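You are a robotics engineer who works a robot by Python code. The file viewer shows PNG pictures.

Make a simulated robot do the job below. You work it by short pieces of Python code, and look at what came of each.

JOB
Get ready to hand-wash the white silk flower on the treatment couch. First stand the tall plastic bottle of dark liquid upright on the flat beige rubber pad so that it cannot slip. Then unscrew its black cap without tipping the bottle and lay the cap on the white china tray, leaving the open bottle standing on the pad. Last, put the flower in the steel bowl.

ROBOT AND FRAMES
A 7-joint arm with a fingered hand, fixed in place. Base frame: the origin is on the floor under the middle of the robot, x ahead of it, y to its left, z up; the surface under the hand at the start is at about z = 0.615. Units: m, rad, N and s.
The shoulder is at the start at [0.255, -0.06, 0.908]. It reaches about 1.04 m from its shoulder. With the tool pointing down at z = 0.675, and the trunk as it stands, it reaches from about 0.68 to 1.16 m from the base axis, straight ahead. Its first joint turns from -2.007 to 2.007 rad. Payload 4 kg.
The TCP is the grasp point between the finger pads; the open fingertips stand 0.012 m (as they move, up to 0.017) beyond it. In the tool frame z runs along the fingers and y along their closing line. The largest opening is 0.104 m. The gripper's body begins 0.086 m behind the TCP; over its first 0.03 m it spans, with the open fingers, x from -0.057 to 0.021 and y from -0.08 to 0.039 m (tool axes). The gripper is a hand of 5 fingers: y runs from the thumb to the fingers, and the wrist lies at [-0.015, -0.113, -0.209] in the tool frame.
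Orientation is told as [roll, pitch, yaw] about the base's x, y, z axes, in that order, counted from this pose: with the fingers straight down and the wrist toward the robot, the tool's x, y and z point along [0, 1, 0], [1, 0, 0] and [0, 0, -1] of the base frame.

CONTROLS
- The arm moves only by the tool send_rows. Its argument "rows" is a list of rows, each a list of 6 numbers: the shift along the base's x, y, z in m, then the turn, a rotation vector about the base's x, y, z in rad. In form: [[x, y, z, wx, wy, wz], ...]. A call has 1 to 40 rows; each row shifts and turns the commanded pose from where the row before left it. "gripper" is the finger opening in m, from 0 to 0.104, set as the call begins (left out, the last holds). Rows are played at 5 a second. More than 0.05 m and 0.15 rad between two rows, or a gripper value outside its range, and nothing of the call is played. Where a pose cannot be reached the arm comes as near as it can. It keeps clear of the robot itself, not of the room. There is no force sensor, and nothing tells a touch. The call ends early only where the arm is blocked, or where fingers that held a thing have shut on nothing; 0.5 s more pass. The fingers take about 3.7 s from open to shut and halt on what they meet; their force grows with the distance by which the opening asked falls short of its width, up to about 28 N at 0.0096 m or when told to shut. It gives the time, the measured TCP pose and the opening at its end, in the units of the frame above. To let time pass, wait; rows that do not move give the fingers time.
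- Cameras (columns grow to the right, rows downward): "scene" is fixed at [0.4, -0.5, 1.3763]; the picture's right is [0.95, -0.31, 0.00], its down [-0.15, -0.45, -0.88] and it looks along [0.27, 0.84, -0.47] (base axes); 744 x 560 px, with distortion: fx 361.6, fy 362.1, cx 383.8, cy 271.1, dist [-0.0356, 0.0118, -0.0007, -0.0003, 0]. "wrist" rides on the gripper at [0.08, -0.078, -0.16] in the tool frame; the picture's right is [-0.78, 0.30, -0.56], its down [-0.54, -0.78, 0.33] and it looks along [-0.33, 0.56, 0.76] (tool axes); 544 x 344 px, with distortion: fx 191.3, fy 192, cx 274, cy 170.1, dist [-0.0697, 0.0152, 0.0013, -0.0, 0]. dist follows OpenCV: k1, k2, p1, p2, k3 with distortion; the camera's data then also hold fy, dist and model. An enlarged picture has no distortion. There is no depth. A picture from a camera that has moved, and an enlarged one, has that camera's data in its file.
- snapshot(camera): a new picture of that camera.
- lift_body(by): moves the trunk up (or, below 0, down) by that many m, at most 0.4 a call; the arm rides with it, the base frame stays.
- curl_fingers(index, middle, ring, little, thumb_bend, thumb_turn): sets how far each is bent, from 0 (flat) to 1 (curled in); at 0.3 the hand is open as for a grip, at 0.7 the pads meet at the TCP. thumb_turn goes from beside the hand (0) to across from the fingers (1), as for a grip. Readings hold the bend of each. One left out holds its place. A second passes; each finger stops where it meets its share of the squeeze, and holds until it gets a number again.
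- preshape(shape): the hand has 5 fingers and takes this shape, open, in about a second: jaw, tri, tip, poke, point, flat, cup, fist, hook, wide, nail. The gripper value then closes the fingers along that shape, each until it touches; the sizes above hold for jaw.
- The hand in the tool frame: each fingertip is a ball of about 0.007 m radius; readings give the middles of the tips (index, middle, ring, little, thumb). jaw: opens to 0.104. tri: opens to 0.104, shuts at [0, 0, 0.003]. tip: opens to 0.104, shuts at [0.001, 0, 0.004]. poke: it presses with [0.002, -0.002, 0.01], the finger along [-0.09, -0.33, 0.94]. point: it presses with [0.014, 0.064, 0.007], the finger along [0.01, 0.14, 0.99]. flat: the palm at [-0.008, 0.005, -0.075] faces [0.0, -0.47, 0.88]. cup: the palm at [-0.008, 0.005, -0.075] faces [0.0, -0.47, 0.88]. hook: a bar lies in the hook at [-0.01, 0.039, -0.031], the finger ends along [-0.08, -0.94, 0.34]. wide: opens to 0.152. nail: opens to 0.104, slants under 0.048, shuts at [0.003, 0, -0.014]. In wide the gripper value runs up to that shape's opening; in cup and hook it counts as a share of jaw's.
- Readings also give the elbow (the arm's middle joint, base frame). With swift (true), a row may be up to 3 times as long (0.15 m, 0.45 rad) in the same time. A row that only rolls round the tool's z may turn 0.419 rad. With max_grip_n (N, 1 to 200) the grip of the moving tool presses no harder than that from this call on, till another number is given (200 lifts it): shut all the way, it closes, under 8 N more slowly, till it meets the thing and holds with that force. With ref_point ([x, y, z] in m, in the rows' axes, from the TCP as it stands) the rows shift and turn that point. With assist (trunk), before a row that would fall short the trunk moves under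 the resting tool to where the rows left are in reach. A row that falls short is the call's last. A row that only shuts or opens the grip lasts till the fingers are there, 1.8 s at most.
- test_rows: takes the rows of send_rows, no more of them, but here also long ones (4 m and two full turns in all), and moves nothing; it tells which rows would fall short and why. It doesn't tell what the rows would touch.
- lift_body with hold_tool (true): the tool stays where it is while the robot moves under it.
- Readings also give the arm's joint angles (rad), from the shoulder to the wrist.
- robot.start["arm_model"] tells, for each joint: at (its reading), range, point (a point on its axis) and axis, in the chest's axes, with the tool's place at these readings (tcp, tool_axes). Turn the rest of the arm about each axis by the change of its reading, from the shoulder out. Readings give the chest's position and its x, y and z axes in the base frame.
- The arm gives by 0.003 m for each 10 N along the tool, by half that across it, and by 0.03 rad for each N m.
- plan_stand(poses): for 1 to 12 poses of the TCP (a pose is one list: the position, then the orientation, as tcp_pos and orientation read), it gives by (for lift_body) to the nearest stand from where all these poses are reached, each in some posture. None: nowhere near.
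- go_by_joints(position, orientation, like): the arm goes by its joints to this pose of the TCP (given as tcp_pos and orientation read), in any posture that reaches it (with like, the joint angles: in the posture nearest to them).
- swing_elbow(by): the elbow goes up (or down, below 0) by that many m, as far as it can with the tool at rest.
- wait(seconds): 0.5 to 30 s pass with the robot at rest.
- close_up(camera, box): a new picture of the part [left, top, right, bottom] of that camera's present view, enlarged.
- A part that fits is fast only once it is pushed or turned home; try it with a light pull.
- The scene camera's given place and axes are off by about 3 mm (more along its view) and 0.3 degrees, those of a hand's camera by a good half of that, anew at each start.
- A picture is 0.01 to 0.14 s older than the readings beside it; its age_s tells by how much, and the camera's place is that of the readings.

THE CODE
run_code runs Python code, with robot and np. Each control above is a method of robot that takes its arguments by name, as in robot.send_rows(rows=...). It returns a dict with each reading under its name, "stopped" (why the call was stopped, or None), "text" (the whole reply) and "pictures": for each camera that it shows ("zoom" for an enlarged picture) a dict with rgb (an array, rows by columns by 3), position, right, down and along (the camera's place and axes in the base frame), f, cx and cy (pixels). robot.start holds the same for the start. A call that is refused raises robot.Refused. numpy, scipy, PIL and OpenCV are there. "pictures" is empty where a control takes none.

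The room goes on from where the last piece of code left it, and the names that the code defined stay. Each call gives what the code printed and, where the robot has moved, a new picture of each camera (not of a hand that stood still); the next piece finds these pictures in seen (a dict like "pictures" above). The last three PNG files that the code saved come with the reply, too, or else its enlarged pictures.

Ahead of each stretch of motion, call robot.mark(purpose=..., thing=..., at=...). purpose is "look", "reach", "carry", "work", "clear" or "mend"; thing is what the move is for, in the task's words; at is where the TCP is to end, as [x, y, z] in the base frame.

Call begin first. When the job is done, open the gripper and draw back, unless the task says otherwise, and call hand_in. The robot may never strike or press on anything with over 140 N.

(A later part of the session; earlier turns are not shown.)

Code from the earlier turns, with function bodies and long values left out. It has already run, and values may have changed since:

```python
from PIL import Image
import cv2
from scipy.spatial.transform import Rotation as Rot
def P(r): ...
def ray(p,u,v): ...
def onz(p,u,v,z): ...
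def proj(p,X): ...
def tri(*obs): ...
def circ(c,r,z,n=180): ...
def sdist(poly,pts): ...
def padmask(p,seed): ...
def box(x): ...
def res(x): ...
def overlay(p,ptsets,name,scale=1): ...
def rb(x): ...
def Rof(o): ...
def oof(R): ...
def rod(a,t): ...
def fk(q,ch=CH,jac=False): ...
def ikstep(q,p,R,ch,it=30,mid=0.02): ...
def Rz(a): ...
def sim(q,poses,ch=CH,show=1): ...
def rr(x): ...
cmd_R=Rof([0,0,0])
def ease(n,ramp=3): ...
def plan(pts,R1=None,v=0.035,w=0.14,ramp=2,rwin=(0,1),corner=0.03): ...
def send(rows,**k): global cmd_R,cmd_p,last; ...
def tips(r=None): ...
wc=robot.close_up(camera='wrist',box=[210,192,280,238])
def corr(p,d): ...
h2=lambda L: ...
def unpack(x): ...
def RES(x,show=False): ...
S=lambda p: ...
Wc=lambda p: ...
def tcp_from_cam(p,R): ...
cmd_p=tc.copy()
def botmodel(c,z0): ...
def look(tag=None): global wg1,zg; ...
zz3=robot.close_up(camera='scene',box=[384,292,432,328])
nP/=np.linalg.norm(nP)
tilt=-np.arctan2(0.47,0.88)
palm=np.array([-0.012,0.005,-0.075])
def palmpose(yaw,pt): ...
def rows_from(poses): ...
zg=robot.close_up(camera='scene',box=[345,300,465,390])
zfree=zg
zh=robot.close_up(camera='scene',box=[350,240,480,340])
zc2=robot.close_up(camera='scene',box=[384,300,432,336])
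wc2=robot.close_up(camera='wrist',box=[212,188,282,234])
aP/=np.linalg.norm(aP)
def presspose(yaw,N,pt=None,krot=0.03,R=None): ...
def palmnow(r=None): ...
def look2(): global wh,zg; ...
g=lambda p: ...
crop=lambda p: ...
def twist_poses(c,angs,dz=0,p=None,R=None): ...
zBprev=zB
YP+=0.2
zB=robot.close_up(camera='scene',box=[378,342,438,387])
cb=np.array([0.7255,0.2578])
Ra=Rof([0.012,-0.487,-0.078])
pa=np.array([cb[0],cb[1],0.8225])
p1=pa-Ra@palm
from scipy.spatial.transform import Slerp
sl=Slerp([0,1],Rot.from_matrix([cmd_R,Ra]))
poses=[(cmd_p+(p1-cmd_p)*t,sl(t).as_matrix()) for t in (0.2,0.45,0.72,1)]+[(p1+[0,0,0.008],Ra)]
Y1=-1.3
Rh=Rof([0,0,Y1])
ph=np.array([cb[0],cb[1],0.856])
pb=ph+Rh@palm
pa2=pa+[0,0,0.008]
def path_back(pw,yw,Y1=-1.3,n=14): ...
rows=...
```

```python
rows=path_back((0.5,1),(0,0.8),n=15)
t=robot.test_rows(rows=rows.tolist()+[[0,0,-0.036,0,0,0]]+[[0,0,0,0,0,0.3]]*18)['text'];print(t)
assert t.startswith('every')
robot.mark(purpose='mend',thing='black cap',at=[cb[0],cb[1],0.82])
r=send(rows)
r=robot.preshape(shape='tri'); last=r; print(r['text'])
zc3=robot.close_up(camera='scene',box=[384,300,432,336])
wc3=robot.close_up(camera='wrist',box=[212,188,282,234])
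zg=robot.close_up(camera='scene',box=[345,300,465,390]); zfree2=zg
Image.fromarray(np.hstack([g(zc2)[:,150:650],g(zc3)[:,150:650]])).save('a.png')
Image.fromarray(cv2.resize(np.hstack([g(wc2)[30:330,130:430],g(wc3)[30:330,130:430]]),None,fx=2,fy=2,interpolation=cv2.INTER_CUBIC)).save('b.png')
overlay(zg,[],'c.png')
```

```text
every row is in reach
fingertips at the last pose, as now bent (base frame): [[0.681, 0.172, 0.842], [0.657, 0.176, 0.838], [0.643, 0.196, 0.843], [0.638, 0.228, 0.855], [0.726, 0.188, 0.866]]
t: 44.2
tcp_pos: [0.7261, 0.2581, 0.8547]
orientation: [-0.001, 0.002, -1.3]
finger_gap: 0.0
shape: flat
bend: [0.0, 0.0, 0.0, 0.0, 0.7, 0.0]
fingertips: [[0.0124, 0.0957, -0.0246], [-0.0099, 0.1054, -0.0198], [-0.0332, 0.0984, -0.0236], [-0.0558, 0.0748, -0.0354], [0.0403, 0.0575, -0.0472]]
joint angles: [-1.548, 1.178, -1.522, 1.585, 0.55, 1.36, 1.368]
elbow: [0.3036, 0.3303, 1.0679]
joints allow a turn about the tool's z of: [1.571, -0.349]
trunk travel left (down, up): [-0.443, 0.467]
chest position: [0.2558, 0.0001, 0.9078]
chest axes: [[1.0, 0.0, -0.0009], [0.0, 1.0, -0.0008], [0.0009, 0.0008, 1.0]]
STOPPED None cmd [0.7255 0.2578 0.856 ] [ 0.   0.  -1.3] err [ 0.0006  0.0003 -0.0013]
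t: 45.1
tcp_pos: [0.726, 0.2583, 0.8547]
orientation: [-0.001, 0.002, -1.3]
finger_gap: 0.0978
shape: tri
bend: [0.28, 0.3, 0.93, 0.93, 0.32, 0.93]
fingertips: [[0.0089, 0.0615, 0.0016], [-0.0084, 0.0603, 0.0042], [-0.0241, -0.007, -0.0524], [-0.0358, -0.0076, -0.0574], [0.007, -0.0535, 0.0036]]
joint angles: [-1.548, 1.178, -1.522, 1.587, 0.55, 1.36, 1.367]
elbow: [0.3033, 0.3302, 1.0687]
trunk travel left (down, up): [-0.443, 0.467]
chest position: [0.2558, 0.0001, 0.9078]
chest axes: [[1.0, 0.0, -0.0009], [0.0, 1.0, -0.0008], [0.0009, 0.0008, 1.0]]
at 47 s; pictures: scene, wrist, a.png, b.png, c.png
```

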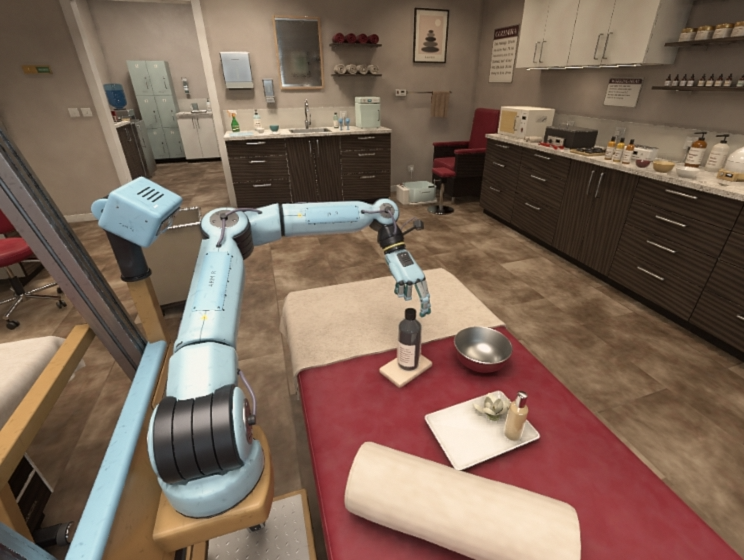

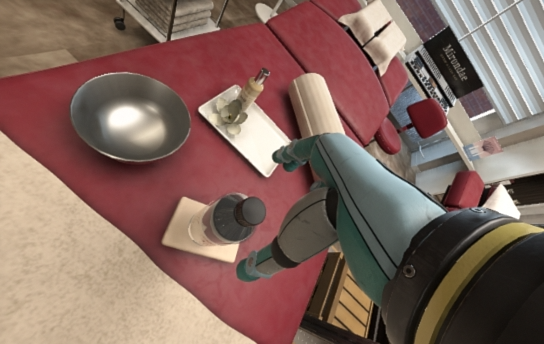

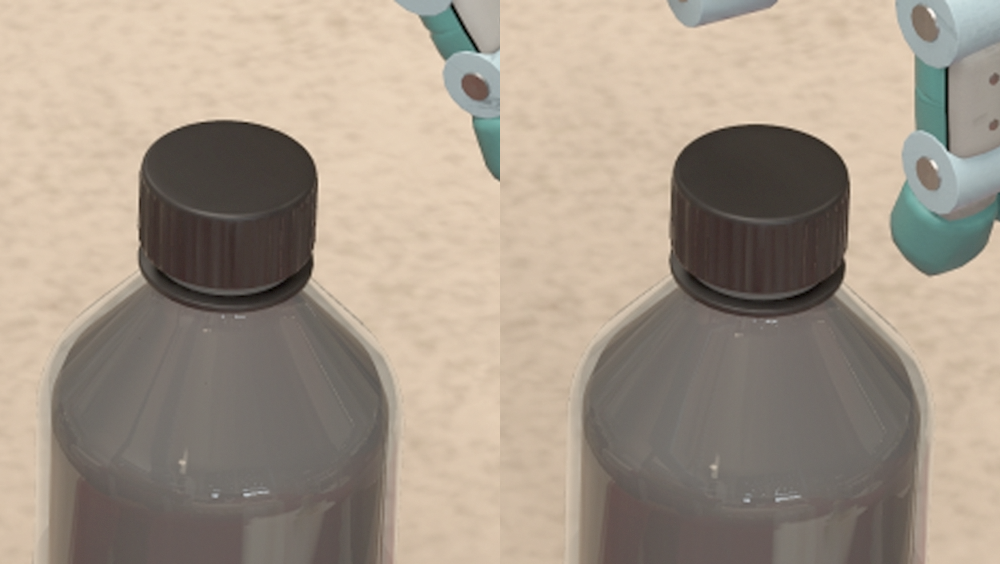

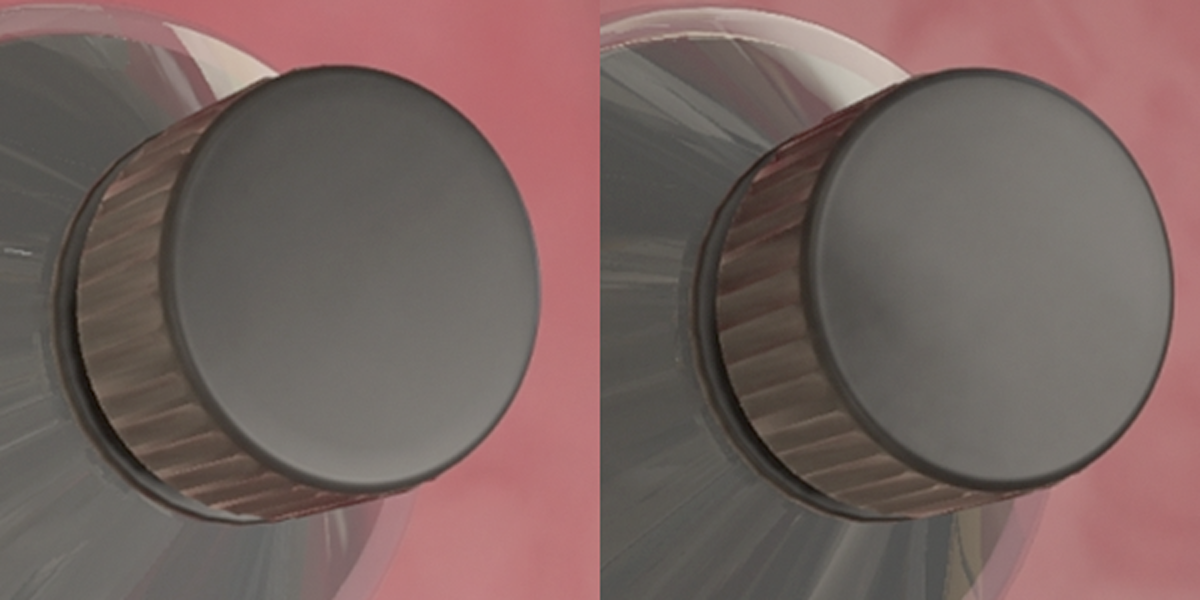

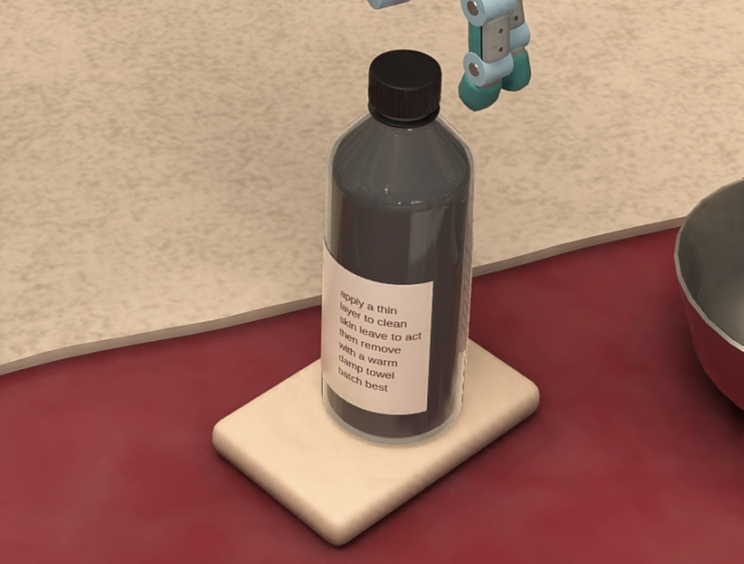

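```python
tc=tcp_from_cam(wc3,cmd_R)
print('cap by wrist',onz(Wc(wc3),130+(985-600)/2,30+280/2,0.8232)-tc+cmd_p,'by scene',onz(S(zc3),410,174,0.8235),tc)
wf4=robot.close_up(camera='wrist',box=[190,55,290,150])
cb=np.array([0.7258,0.2580])
robot.mark(purpose='reach',thing='black cap',at=[cb[0],cb[1],0.820])
r=send(plan([[cb[0],cb[1],0.8205]],v=0.006,ramp=1),gripper=0.040)
r=send([[0]*6,[0]*6],gripper=0.0,max_grip_n=4)
def circle3(T):
    T=np.array(T)[[0,1,4],:2]; A=2*(T[1:]-T[0]); b=(T[1:]**2).sum(1)-(T[0]**2).sum(); c=np.linalg.solve(A,b); return c,np.linalg.norm(T[0]-c)
print(circle3(last['fingertips'])); look()
```

```text
cap by wrist [0.7268 0.2594 0.8251] by scene [0.7261 0.2573 0.8235] [0.7261 0.258  0.8541]
t: 51.4
tcp_pos: [0.726, 0.2585, 0.8209]
orientation: [-0.001, 0.002, -1.3]
finger_gap: 0.0414
shape: tri
bend: [0.55, 0.55, 0.95, 0.97, 0.53, 1.0]
fingertips: [[0.0087, 0.0273, 0.0043], [-0.008, 0.0276, 0.0041], [-0.025, -0.0066, -0.0548], [-0.0353, -0.0082, -0.0616], [-0.0007, -0.0288, 0.003]]
joint angles: [-1.546, 1.213, -1.48, 1.614, 0.581, 1.309, 1.386]
elbow: [0.3059, 0.3358, 1.0514]
joints allow a turn about the tool's z of: [1.745, -0.524]
trunk travel left (down, up): [-0.443, 0.467]
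chest position: [0.2558, 0.0001, 0.9078]
chest axes: [[1.0, 0.0, -0.0009], [0.0, 1.0, -0.0008], [0.0009, 0.0008, 1.0]]
STOPPED None cmd [0.7258 0.258  0.8205] [ 0.   0.  -1.3] err [0.0002 0.0005 0.0004]
t: 53.3
tcp_pos: [0.727, 0.2574, 0.8193]
orientation: [-0.001, 0.002, -1.3]
finger_gap: 0.0259
shape: tri
bend: [0.61, 0.61, 0.99, 1.0, 0.59, 1.0]
fingertips: [[0.0087, 0.0192, 0.0043], [-0.0078, 0.0189, 0.0038], [-0.0247, -0.0071, -0.0616], [-0.035, -0.0073, -0.0663], [-0.0004, -0.0219, 0.0026]]
joint angles: [-1.545, 1.213, -1.48, 1.614, 0.581, 1.309, 1.384]
elbow: [0.3047, 0.3353, 1.0522]
joints allow a turn about the tool's z of: [1.745, -0.524]
trunk travel left (down, up): [-0.443, 0.467]
chest position: [0.2557, 0.0001, 0.9078]
chest axes: [[1.0, 0.0, -0.0009], [0.0, 1.0, -0.0008], [0.0009, 0.0008, 1.0]]
STOPPED None cmd [0.7258 0.258  0.8205] [ 0.   0.  -1.3] err [ 0.0012 -0.0006 -0.0012]
(array([ 0.0008, -0.0006]), np.float64(0.021324289763029334))
tcp by cam [0.7277 0.2582 0.8198]
at 53 s; pictures: scene, wrist, a.png, b.png
```

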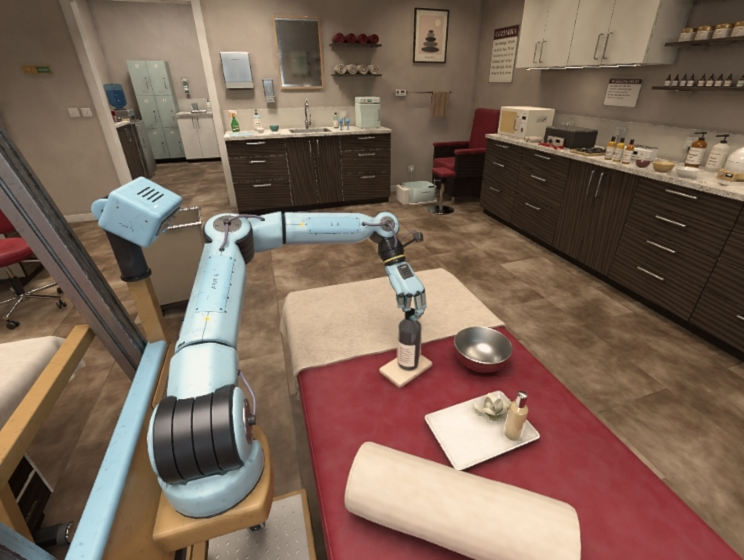

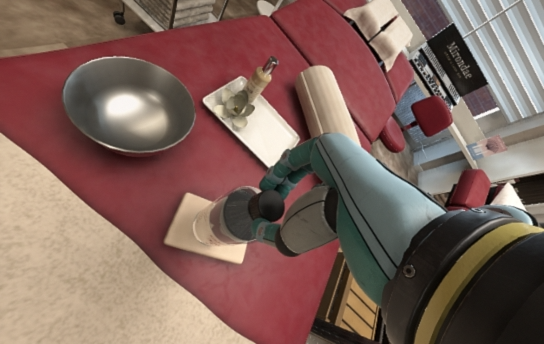

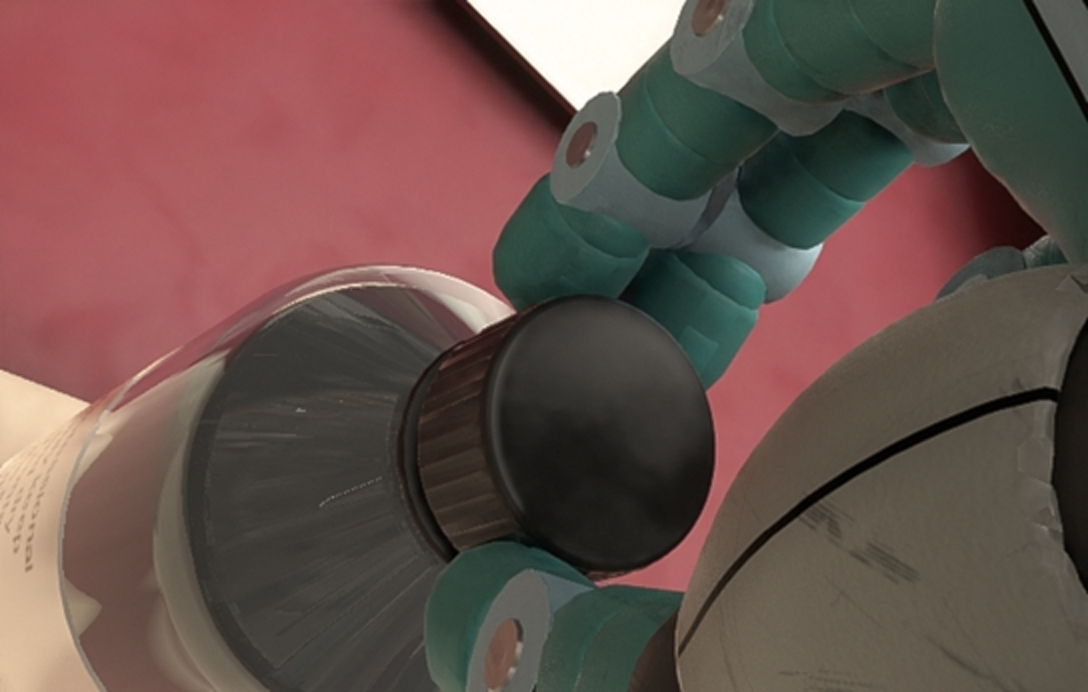

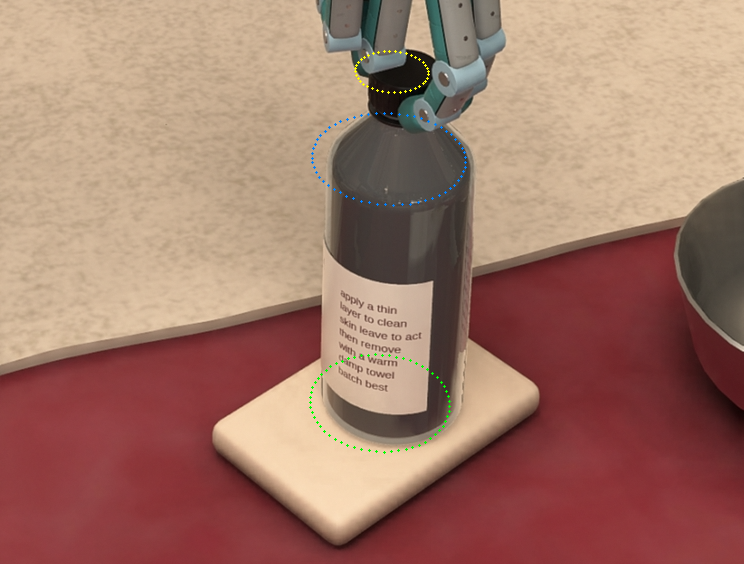

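```python
robot.mark(purpose='work',thing='black cap',at=[cb[0],cb[1],0.819])
def capshot(): return robot.close_up(camera='wrist',box=[232,184,298,226])
def baseshot(): return robot.close_up(camera='scene',box=[378,342,438,387])
wA=capshot(); zA=baseshot()
r=send([[0,0,-0.0015,0,0,0]]+[[0,0,0,0,0,a] for a in (0.04,0.08,0.09,0.06)],gripper=0.0,max_grip_n=6)
print(circle3(last['fingertips']))
wB=capshot(); zB=baseshot()
def cmp():
    Image.fromarray(cv2.resize(np.hstack([g(wA)[:,90:450],g(wB)[:,90:450]]),None,fx=1.6,fy=1.6,interpolation=cv2.INTER_CUBIC)).save('a.png')
    Image.fromarray(np.hstack([g(zA)[:,130:630],g(zB)[:,130:630]])).save('b.png')
cmp()
```

```text
t: 54.9
tcp_pos: [0.7262, 0.2576, 0.8179]
orientation: [0.0, -0.007, -1.035]
finger_gap: 0.0247
shape: tri
bend: [0.61, 0.62, 1.0, 1.0, 0.6, 1.0]
fingertips: [[0.0087, 0.0192, 0.0043], [-0.0088, 0.0184, 0.0033], [-0.0259, -0.0036, -0.0652], [-0.0367, -0.0048, -0.0705], [0.0027, -0.021, 0.0027]]
joint angles: [-1.611, 1.164, -1.466, 1.721, 0.581, 1.094, 1.171]
elbow: [0.2811, 0.3309, 1.0729]
joints allow a turn about the tool's z of: [1.92, -0.175]
trunk travel left (down, up): [-0.443, 0.467]
chest position: [0.2563, 0.0003, 0.9084]
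chest axes: [[1.0, 0.0, -0.0008], [0.0, 1.0, -0.0008], [0.0008, 0.0008, 1.0]]
STOPPED None cmd [0.7258 0.258  0.819 ] [-0.    0.   -1.03] err [ 0.0004 -0.0004 -0.0011]
(array([ 0.0008, -0.0002]), np.float64(0.02091368662127851))
at 55 s; pictures: scene, wrist, a.png, b.png
```

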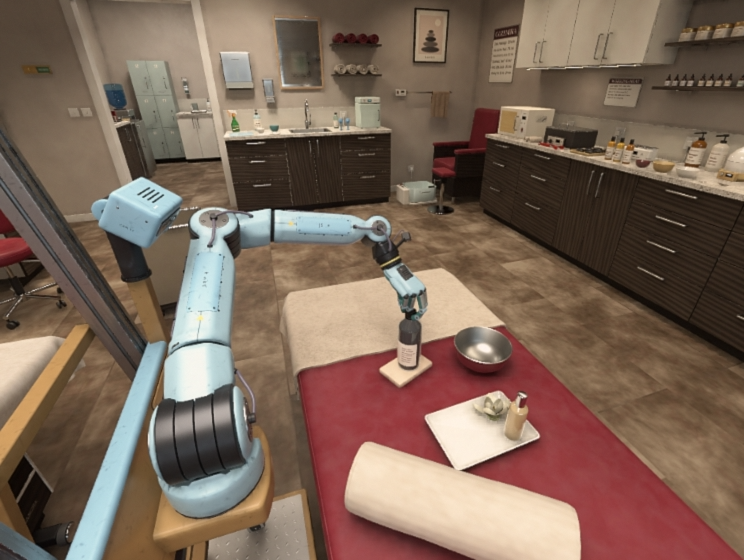

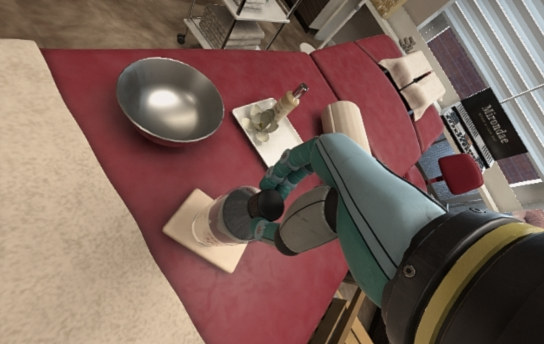

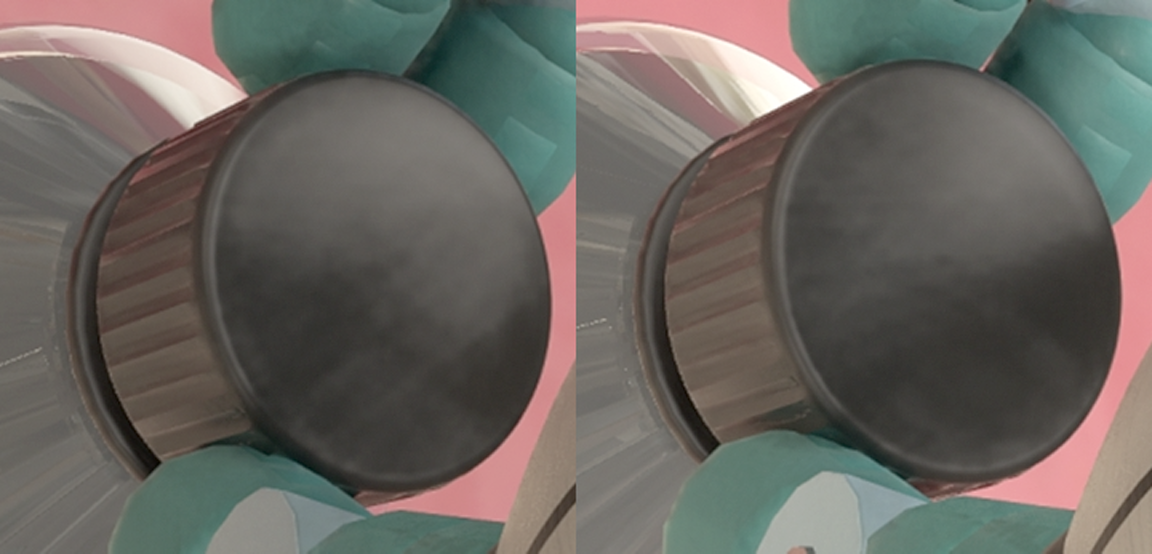

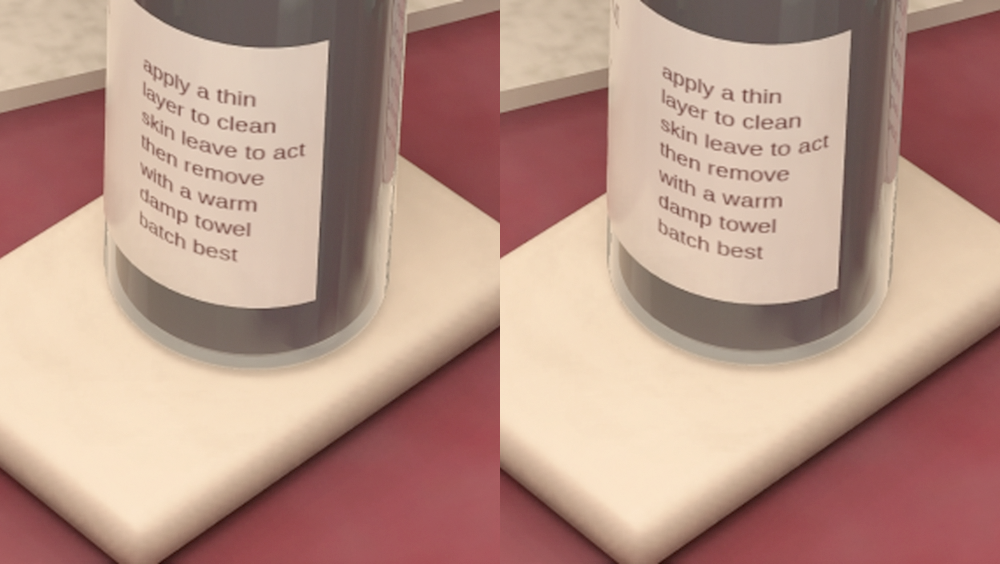

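```python
from scipy.ndimage import map_coordinates, gaussian_filter1d
def fitcap(cam,c0,z):
    # fit cap centre by maximising the edge strength along the far silhouette of its top
    im=cv2.GaussianBlur(cam['rgb'].astype(float),(0,0),1.0)
    d=np.array(c0[:2])-cam['position'][:2]; a0=np.arctan2(d[1],d[0]); A=a0+np.linspace(-1.5,1.5,90)
    def sc(x):
        o=[]
        for rr in (x[2]-0.0003,x[2]+0.0003):
            uv=proj(cam,np.c_[x[0]+rr*np.cos(A),x[1]+rr*np.sin(A),np.full(len(A),z-0.0008)])
            o.append(np.stack([map_coordinates(im[...,k],[uv[:,1],uv[:,0]],order=1) for k in range(3)],1))
        return -np.sqrt(np.linalg.norm(o[1]-o[0],axis=1)).mean()
    best=min(((sc([c0[0]+i,c0[1]+j,0.0157]),i,j) for i in np.arange(-.005,.005,.0003) for j in np.arange(-.005,.005,.0003)))
    from scipy.optimize import minimize
    x0=np.array([c0[0]+best[1],c0[1]+best[2],0.0157])
    o=minimize(lambda y:sc(x0+y*1e-3),np.zeros(3),method='Nelder-Mead',options=dict(initial_simplex=np.r_[np.zeros((1,3)),np.eye(3)*0.2]))
    return x0+o.x*1e-3
def unwrap(cam,c,z):
    d=cam['position'][:2]-c[:2]; a0=np.arctan2(d[1],d[0]); A=a0+np.linspace(-1.1,1.1,880); Z=z-np.linspace(0.002,0.015,70)
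    AA,ZZ=np.meshgrid(A,Z); rr=c[2]+0.0002
    uv=proj(cam,np.c_[c[0]+rr*np.cos(AA.ravel()),c[1]+rr*np.sin(AA.ravel()),ZZ.ravel()])
    return A,np.stack([map_coordinates(cam['rgb'][...,k].astype(float),[uv[:,1],uv[:,0]],order=3).reshape(AA.shape) for k in range(3)],2)
strips=[];ribs={}
for nm,p,c0,z in [('wc',wc,[0.5214,0.231],0.8058),('wc2',wc2,[0.722,0.262],0.8238),('wc3',wc3,[0.727,0.259],0.8232),('wA',wA,[0.728,0.259],0.8235),('wB',wB,[0.727,0.259],0.8235)]:
    cam=Wc(p); c=fitcap(cam,c0,z); A,im=unwrap(cam,c,z)
    v=np.log(im[15:55].mean((0,2))); v=v-gaussian_filter1d(v,30); w=np.hanning(len(v))
    sp={n:np.sum(w*v*np.exp(-1j*n*A)) for n in range(24,60)}; nb=max(sp,key=lambda n:abs(sp[n])); ribs[nm]=sp
    print(nm,c,'a0',A[440],'n',nb,[(n,round(abs(sp[n]),1),round(-np.angle(sp[n])/n,3)) for n in (32,36,40,48)])
    strips.append(np.clip(im/im.mean()*110,0,255).astype(np.uint8))
Image.fromarray(np.vstack(strips)).save('a.png')
def labelang(p,c,u,v):
    o,d=ray(S(p),u,v); oc=o[:2]-c; a=d[:2]@d[:2]; b=oc@d[:2]; t=(-b-np.sqrt(b*b-a*(oc@oc-0.0343**2)))/a; X=o+t*d
    return np.arctan2(X[1]-c[1],X[0]-c[0]),X[2]
print(labelang(zfree,np.array([0.7211,0.2603]),386.2,282.5),labelang(zfree2,np.array([0.7261,0.2573]),432.7,281.3))
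```

```text
wc [0.5215 0.2308 0.0158] a0 0.34993878078909324 n 37 [(32, np.float64(5.4), np.float64(0.017)), (36, np.float64(20.4), np.float64(-0.079)), (40, np.float64(9.3), np.float64(-0.008)), (48, np.float64(3.4), np.float64(0.05))]
wc2 [0.723  0.2612 0.0159] a0 1.6946041511533654 n 38 [(32, np.float64(3.6), np.float64(-0.008)), (36, np.float64(9.8), np.float64(0.039)), (40, np.float64(10.8), np.float64(0.071)), (48, np.float64(2.5), np.float64(0.033))]
wc3 [0.7268 0.2582 0.0158] a0 1.0480962861542535 n 40 [(32, np.float64(4.9), np.float64(-0.049)), (36, np.float64(8.2), np.float64(0.022)), (40, np.float64(21.3), np.float64(-0.04)), (48, np.float64(4.2), np.float64(-0.022))]
wA [0.7278 0.2585 0.0158] a0 1.0425869614293215 n 38 [(32, np.float64(1.5), np.float64(-0.05)), (36, np.float64(14.8), np.float64(0.043)), (40, np.float64(14.1), np.float64(-0.03)), (48, np.float64(4.0), np.float64(0.016))]
wB [0.7296 0.26   0.0158] a0 1.3251078813887767 n 43 [(32, np.float64(6.0), np.float64(0.057)), (36, np.float64(8.8), np.float64(0.035)), (40, np.float64(8.0), np.float64(-0.063)), (48, np.float64(3.7), np.float64(0.064))]
(np.float64(-1.9426291914374447), np.float64(0.731647663480011)) (np.float64(-1.4878900984935384), np.float64(0.7311422830696565))
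at 55 s; pictures: a.png
```

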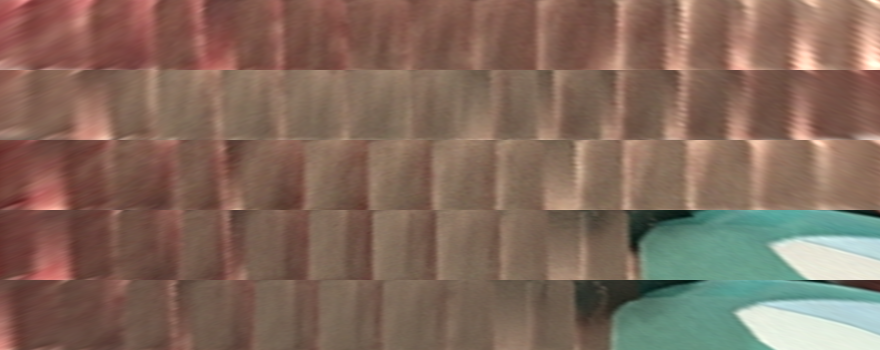

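```python
def intool(cam,u,v,tcp,R,x):
    o,d=ray(cam,u,v); o=R.T@(o-tcp); d=R.T@d; X=o+d*(x-o[0])/d[0]
    q=X-np.array([0,0.005,-0.075]); return np.r_[X,q@aP,q@nP]
Rt=Rof([0,0,-0.66]); tt=np.array([0.7203,0.2583,0.8215])
for nm,u,v,x in [('mid PIP',605,262,-0.0185),('mid DIP',521,368,-0.018),('ring PIP',416,266,-0.035),('ring MCP',518,48,-0.027),('little MCP',432,88,-0.045)]:
    print(nm,intool(S(zz3),u,v,tt,Rt,x))
tt=np.array([0.7203,0.2576,0.8547])
for nm,u,v,x in [('ring PIP',457,318,-0.037),('ring DIP',492,368,-0.038),('mid PIP',487,305,-0.019),('mid DIP',528,352,-0.018),('ring MCP',392,242,-0.027),('mid MCP',421,220,-0.0105)]:
    print(nm,intool(S(zh),u,v,tt,Rt,x))
zq=robot.close_up(camera='scene',box=[368,264,446,324])
wq=robot.close_up(camera='wrist',box=[245,120,365,225])
tq=tcp_from_cam(wq,cmd_R)
def grid(x): return np.array([np.array([x,0.005,-0.075])+a*aP+n*nP for a in np.arange(0,0.071,0.01) for n in (-0.01,0,0.01,0.02)])
overlay(wq,[proj(Wc(wq),grid(0.007)@cmd_R.T+tq),proj(Wc(wq),grid(0.007)[1::4]@cmd_R.T+tq)],'a.png',2)
overlay(zq,[proj(S(zq),grid(-0.0105)@cmd_R.T+cmd_p)],'b.png')
overlay(zz3,[],'c.png')
```

```text
mid PIP [-0.0185  0.0451 -0.0314  0.0559  0.0196]
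mid DIP [-0.018   0.0312 -0.0057  0.0558  0.0488]
ring PIP [-0.035   0.0158 -0.0344  0.0286  0.0307]
ring MCP [-0.027   0.0299 -0.0764  0.0213 -0.013 ]
little MCP [-0.045   0.0199 -0.077   0.0122 -0.0088]
ring PIP [-0.037   0.0638 -0.0505  0.0634 -0.0061]
ring DIP [-0.038   0.0811 -0.0288  0.0889  0.005 ]
mid PIP [-0.019   0.0733 -0.0487  0.0727 -0.009 ]
mid DIP [-0.018   0.0932 -0.0276  0.1001  0.0003]
ring MCP [-0.027   0.0306 -0.0772  0.0215 -0.014 ]
mid MCP [-0.0105  0.0394 -0.0813  0.0274 -0.0218]
at 55 s; pictures: a.png, b.png, c.png
```

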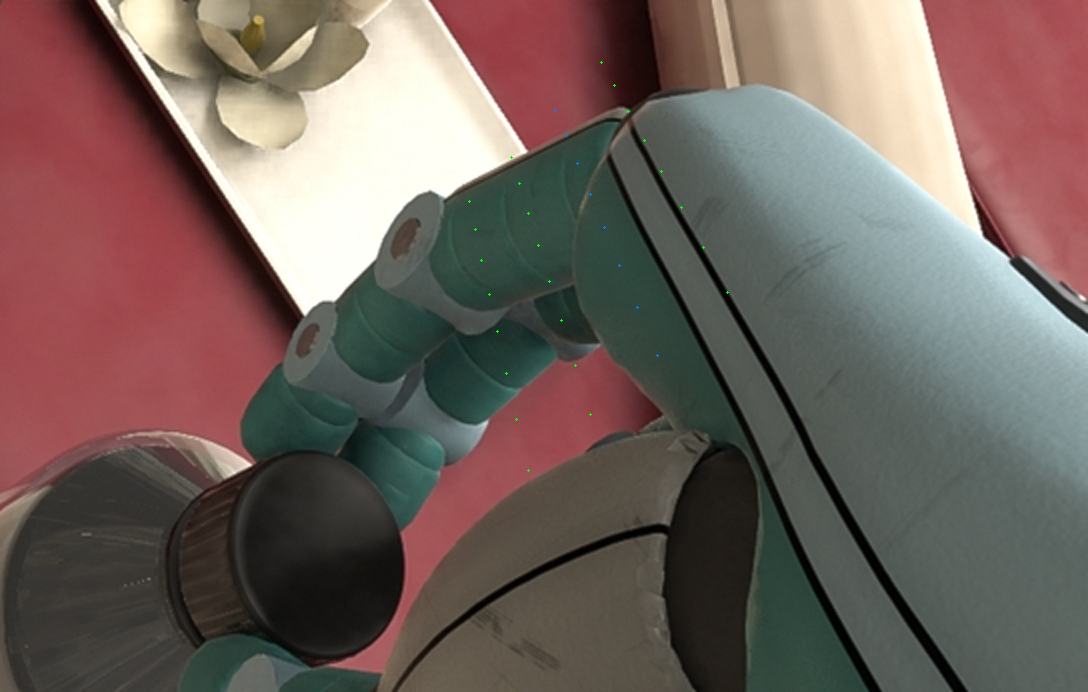

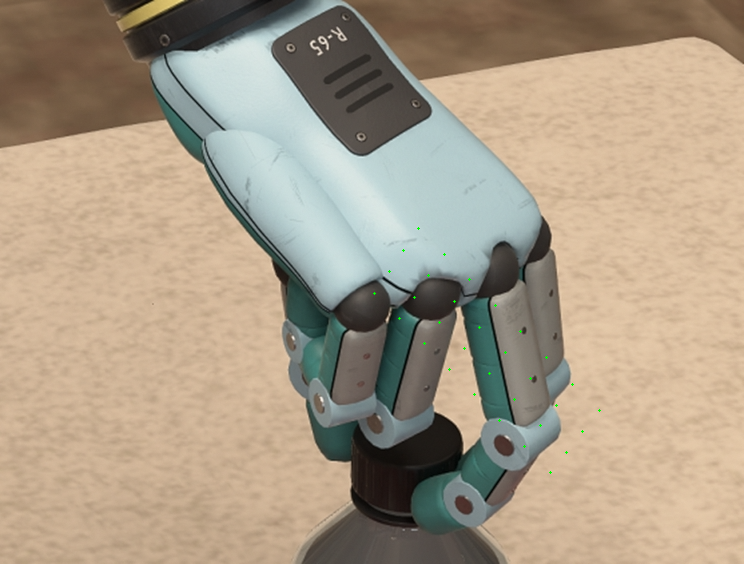

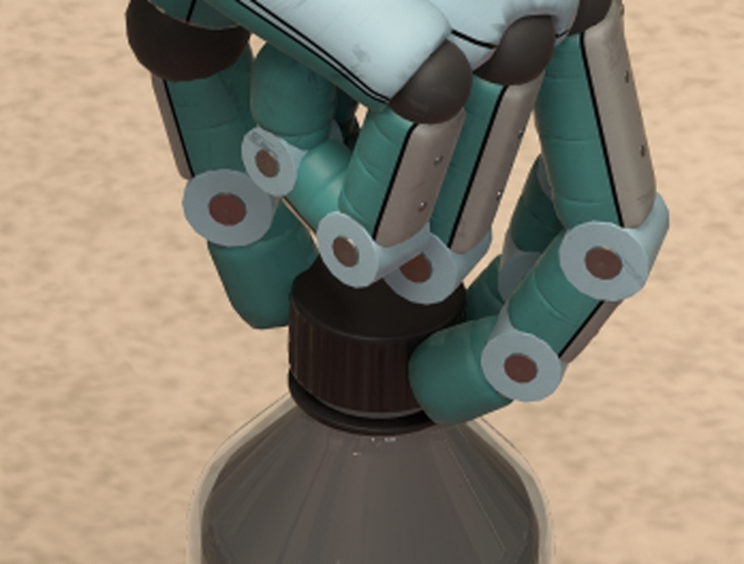

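```python
alpha=np.radians(18.5); tiltV=tilt-alpha
th=np.radians(37); m=np.array([0.0255,-0.014])+0.0085*np.array([-np.sin(th),np.cos(th)]); av=m[0]-m[1]/np.tan(th)
ar=av-0.0152/np.cos(alpha); cV=np.array([ar+0.016*np.cos(alpha),0.016*np.sin(alpha)]); print(av,ar,cV)
vee=np.array([-0.002,0.005,-0.075])+cV[0]*aP+cV[1]*nP; print('vee',vee)
def veepose(yaw,pt,pitch=tiltV):
    R=Rof([0,pitch,yaw]); return np.array(pt)-R@vee,R
ct=np.array([0.7262,0.2582,0.8235]); YV=-1.3
pu=cmd_p+[0,0,0.036]; va=pu+cmd_R@vee
poses=[(pu,cmd_R)]
for t in ease(10,2):
    poses.append(veepose(-1.03+(YV+1.03)*t,va+(ct+[0,0,0.01]-va)*t,tiltV*t))
poses+=[veepose(YV+a,ct-[0,0,0.015*a]) for a in np.arange(0,1.6,0.1)]
print(robot.test_rows(rows=rows_from(poses).tolist())['text'])
sim(np.array(last['joint angles']),poses,show=2);
```

```text
0.02995468630314463 0.013926403220092167 [0.0291 0.0051]
vee [-0.002   0.0283 -0.0568]
every row is in reach
fingertips at the last pose, as now bent (base frame): [[0.762, 0.276, 0.751], [0.765, 0.258, 0.75], [0.704, 0.228, 0.782], [0.702, 0.217, 0.785], [0.736, 0.264, 0.723]]
0 [0.726 0.258 0.855] [-0.    0.   -1.03] [-1.62  1.12 -1.5   1.69  0.54  1.14  1.16] elb [0.28 0.32 1.09] wr [0.65 0.35 1.06] 0.0 0.0
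2 [0.728 0.256 0.843] [ 0.   -0.1  -1.06] [-1.63  1.19 -1.51  1.68  0.5   1.15  1.24] elb [0.27 0.34 1.06] wr [0.65 0.37 1.04] 0.0 0.0
4 [0.732 0.252 0.82 ] [ 0.   -0.31 -1.13] [-1.63  1.35 -1.52  1.63  0.42  1.19  1.37] elb [0.27 0.36 1.  ] wr [0.65 0.4  0.99] 0.0 0.0
6 [0.734 0.247 0.799] [ 0.   -0.51 -1.2 ] [-1.62  1.49 -1.53  1.56  0.34  1.27  1.48] elb [0.27 0.36 0.94] wr [0.65 0.43 0.93] 0.0 0.0
8 [0.734 0.241 0.782] [ 0.   -0.71 -1.27] [-1.6   1.62 -1.53  1.48  0.25  1.38  1.58] elb [0.29 0.36 0.89] wr [0.65 0.45 0.87] 0.0 0.0
10 [0.734 0.238 0.774] [ 0.   -0.81 -1.3 ] [-1.58  1.67 -1.52  1.43  0.2   1.44  1.62] elb [0.29 0.36 0.86] wr [0.66 0.46 0.84] 0.0 0.0
12 [0.736 0.239 0.762] [ 0.   -0.81 -1.2 ] [-1.63  1.68 -1.5   1.5   0.2   1.32  1.62] elb [0.27 0.36 0.86] wr [0.64 0.45 0.82] 0.0 0.0
14 [0.74  0.241 0.759] [ 0.   -0.81 -1.  ] [-1.72  1.68 -1.48  1.65  0.2   1.06  1.6 ] elb [0.23 0.36 0.86] wr [0.6  0.43 0.82] 0.0 0.0
16 [0.743 0.244 0.756] [ 0.   -0.81 -0.8 ] [-1.8   1.68 -1.45  1.79  0.2   0.8   1.58] elb [0.2  0.36 0.86] wr [0.57 0.4  0.82] 0.0 0.0
18 [0.745 0.248 0.753] [-0.   -0.81 -0.6 ] [-1.87  1.67 -1.42  1.93  0.2   0.52  1.57] elb [0.17 0.35 0.86] wr [0.55 0.37 0.81] 0.0 0.0
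20 [0.747 0.252 0.75 ] [ 0.   -0.81 -0.4 ] [-1.91  1.67 -1.4   2.06  0.2   0.23  1.57] elb [0.16 0.35 0.86] wr [0.53 0.33 0.81] 0.0 0.0
22 [0.748 0.256 0.747] [ 0.   -0.81 -0.2 ] [-1.92  1.67 -1.37  2.17  0.2  -0.07  1.55] elb [0.15 0.35 0.86] wr [0.52 0.29 0.81] 0.0 0.0
24 [0.748 0.26  0.744] [ 0.   -0.81  0.  ] [-1.89  1.66 -1.33  2.26  0.22 -0.39  1.52] elb [0.16 0.35 0.86] wr [0.52 0.25 0.81] 0.0 0.0
26 [0.747 0.265 0.741] [ 0.   -0.81  0.2 ] [-1.83  1.64 -1.3   2.33  0.23 -0.72  1.48] elb [0.18 0.36 0.87] wr [0.52 0.2  0.8 ] 0.0 0.0
at 55 s; pictures: scene, wrist
```

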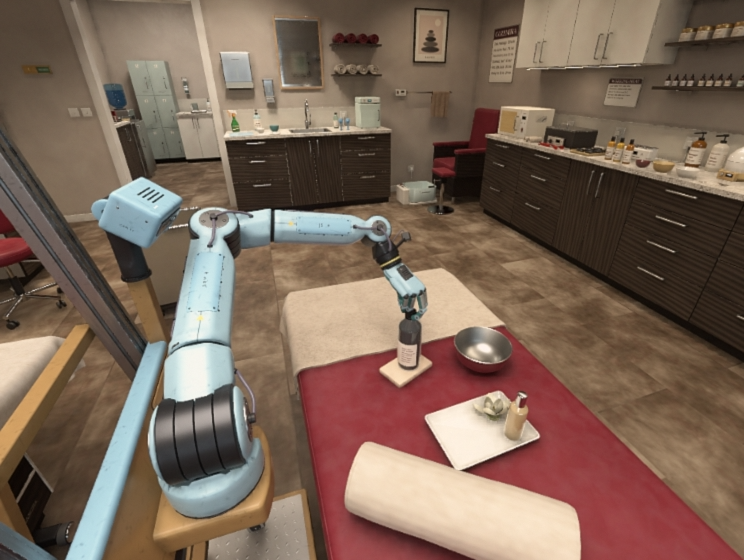

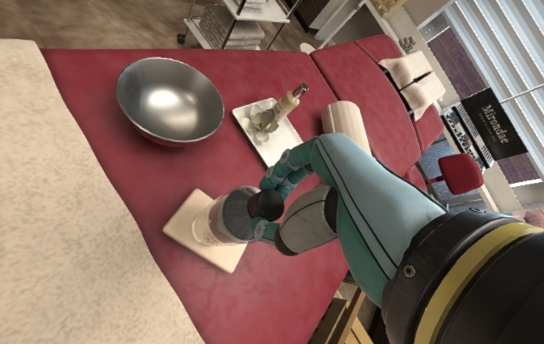

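```python
robot.mark(purpose='mend',thing='black cap',at=veepose(YV,ct)[0].tolist())
r=send([[0]*6,[0]*6,[0]*6]+plan([cmd_p+[0,0,0.033]],v=0.014,ramp=1).tolist(),gripper=0.062,max_grip_n=200)
r=robot.curl_fingers(index=0.45,middle=0.45,ring=0.15,little=0.1,thumb_bend=0.1,thumb_turn=0.0); last=r; print(r['text'])
zc4=robot.close_up(camera='scene',box=[384,300,432,336])
zfree=robot.close_up(camera='scene',box=[345,300,465,390])
wq=robot.close_up(camera='wrist',box=[215,100,385,260])
tq=tcp_from_cam(wq,cmd_R)
upV=np.cos(alpha)*aP+np.sin(alpha)*nP; dnV=-np.sin(alpha)*aP+np.cos(alpha)*nP
def ringV(r,d): return np.array([vee+d*dnV+r*(np.cos(t)*np.array([1,0,0])+np.sin(t)*upV) for t in np.linspace(0,6.28,60)])
overlay(wq,[proj(Wc(wq),ringV(*a)@cmd_R.T+tq) for a in ((0.016,0),(0.016,0.0165),(0.0345,0.046))],'a.png',2)
overlay(zc4,[proj(S(zc4),circ(ct,0.016,0.8235,60))],'b.png')
```

```text
t: 58.0
tcp_pos: [0.7265, 0.2576, 0.8507]
orientation: [0.0, -0.007, -1.033]
finger_gap: 0.0624
shape: tri
bend: [0.46, 0.46, 0.95, 0.97, 0.46, 1.0]
fingertips: [[0.0091, 0.0373, 0.0038], [-0.0093, 0.0385, 0.0044], [-0.0245, -0.0076, -0.0557], [-0.0372, -0.0083, -0.0623], [-0.0001, -0.0389, 0.0025]]
joint angles: [-1.616, 1.126, -1.501, 1.696, 0.541, 1.136, 1.162]
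elbow: [0.2787, 0.3271, 1.0899]
joints allow a turn about the tool's z of: [1.92, -0.175]
trunk travel left (down, up): [-0.443, 0.467]
chest position: [0.2563, 0.0003, 0.9084]
chest axes: [[1.0, 0.0, -0.0009], [0.0, 1.0, -0.0008], [0.0009, 0.0008, 1.0]]
STOPPED None cmd [0.7258 0.258  0.852 ] [-0.    0.   -1.03] err [ 0.0007 -0.0004 -0.0013]
t: 59.3
tcp_pos: [0.7266, 0.2576, 0.8508]
orientation: [0.0, -0.007, -1.033]
finger_gap: 0.1099
shape: fingers
bend: [0.45, 0.45, 0.76, 0.78, 0.08, 0.64]
fingertips: [[0.0062, 0.0389, 0.0043], [-0.0113, 0.039, 0.004], [-0.0271, 0.0094, -0.0225], [-0.0381, 0.0051, -0.0341], [0.054, -0.0738, -0.0172]]
joint angles: [-1.616, 1.126, -1.501, 1.696, 0.541, 1.136, 1.162]
elbow: [0.2787, 0.3271, 1.0899]
trunk travel left (down, up): [-0.443, 0.467]
chest position: [0.2563, 0.0003, 0.9084]
chest axes: [[1.0, 0.0, -0.0009], [0.0, 1.0, -0.0008], [0.0009, 0.0008, 1.0]]
at 59 s; pictures: scene, wrist, a.png, b.png
```

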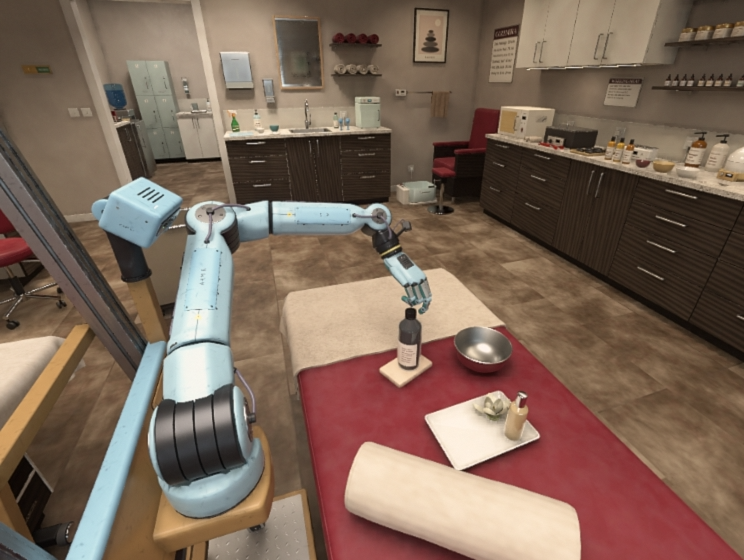

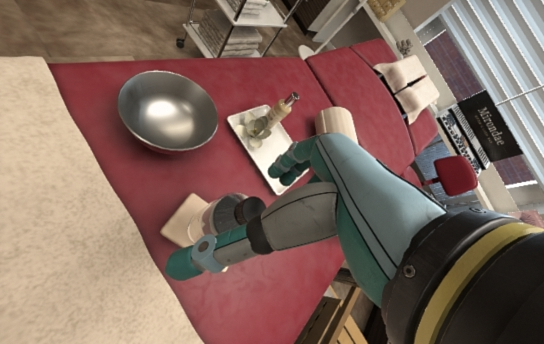

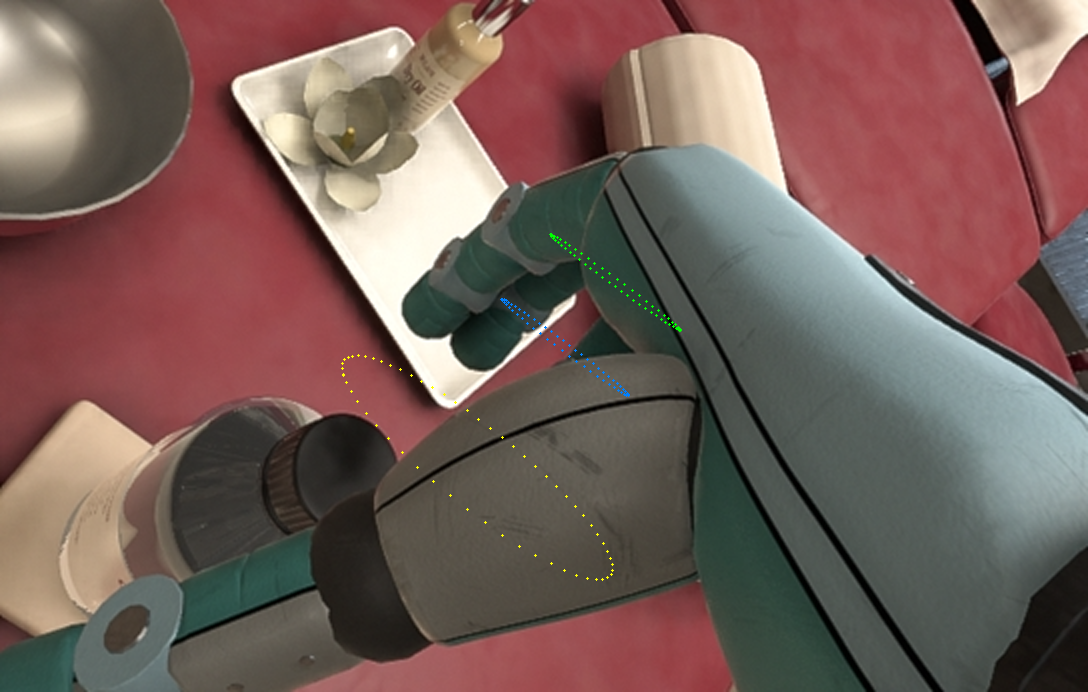

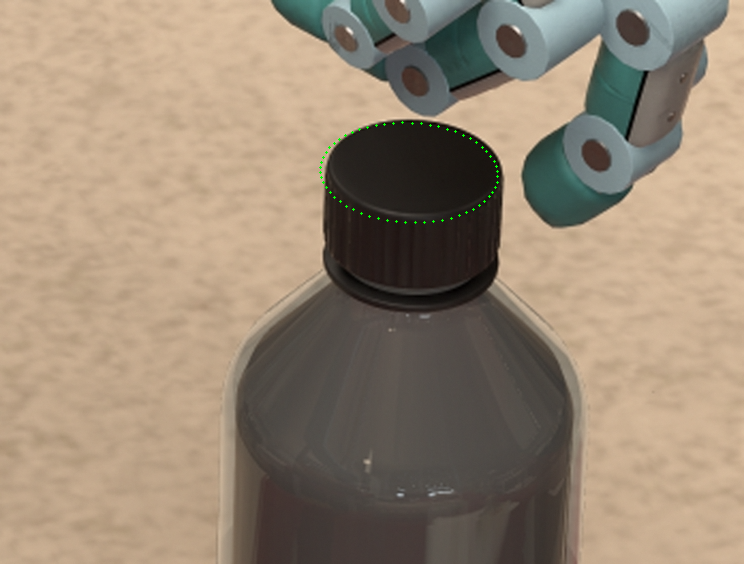

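```python
print(onz(S(zc4),414,169,0.8235))
ct=np.array([0.7268,0.2587,0.8235])
va=cmd_p+cmd_R@vee; y0=oof(cmd_R)[2]
poses=[veepose(y0+(YV-y0)*t,va+(ct+[0,0,0.068]-va)*t,tiltV*t) for t in ease(12,2)]
robot.mark(purpose='reach',thing='black cap',at=veepose(YV,ct)[0].tolist())
r=send(rows_from(poses))
def look3():
    global wq,zg
    wq=robot.close_up(camera='wrist',box=[245,110,385,235]); tq=tcp_from_cam(wq,Rof(last['orientation'])); R=Rof(last['orientation'])
    overlay(wq,[proj(Wc(wq),ringV(*a)@R.T+tq) for a in ((0.016,0),(0.016,0.0165),(0.0345,0.046))],'a.png',2)
    zg=robot.close_up(camera='scene',box=[345,300,465,390]); overlay(zg,[],'b.png')
    p=np.array(last['tcp_pos']); print('vee',p+R@vee,'cmd vee',cmd_p+cmd_R@vee,'rot err',Rot.from_matrix(R@cmd_R.T).as_rotvec())
look3()
```

```text
[0.7274 0.2586 0.8235]
t: 62.4
tcp_pos: [0.7351, 0.238, 0.8305]
orientation: [0.002, -0.815, -1.302]
finger_gap: 0.1435
shape: fingers
bend: [0.45, 0.45, 0.16, 0.1, 0.16, 0.0]
fingertips: [[0.0062, 0.0389, 0.0043], [-0.0113, 0.039, 0.004], [-0.0292, 0.0789, -0.0075], [-0.0492, 0.0691, -0.0296], [0.1081, -0.0405, -0.0876]]
joint angles: [-1.58, 1.648, -1.634, 1.443, 0.202, 1.447, 1.506]
elbow: [0.2918, 0.3611, 0.8789]
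joints allow a turn about the tool's z of: [0.873, -1.396]
trunk travel left (down, up): [-0.443, 0.467]
chest position: [0.2555, 0.0009, 0.9062]
chest axes: [[1.0, 0.0, -0.0009], [0.0, 1.0, -0.0009], [0.0009, 0.0009, 1.0]]
STOPPED None cmd [0.7346 0.2382 0.8319] [ 0.     -0.8134 -1.3   ] err [ 0.0005 -0.0002 -0.0014]
vee [0.7272 0.2586 0.89  ] cmd vee [0.7268 0.2587 0.8915] rot err [-0.0011 -0.0017 -0.0005]
at 62 s; pictures: scene, wrist, a.png, b.png
```

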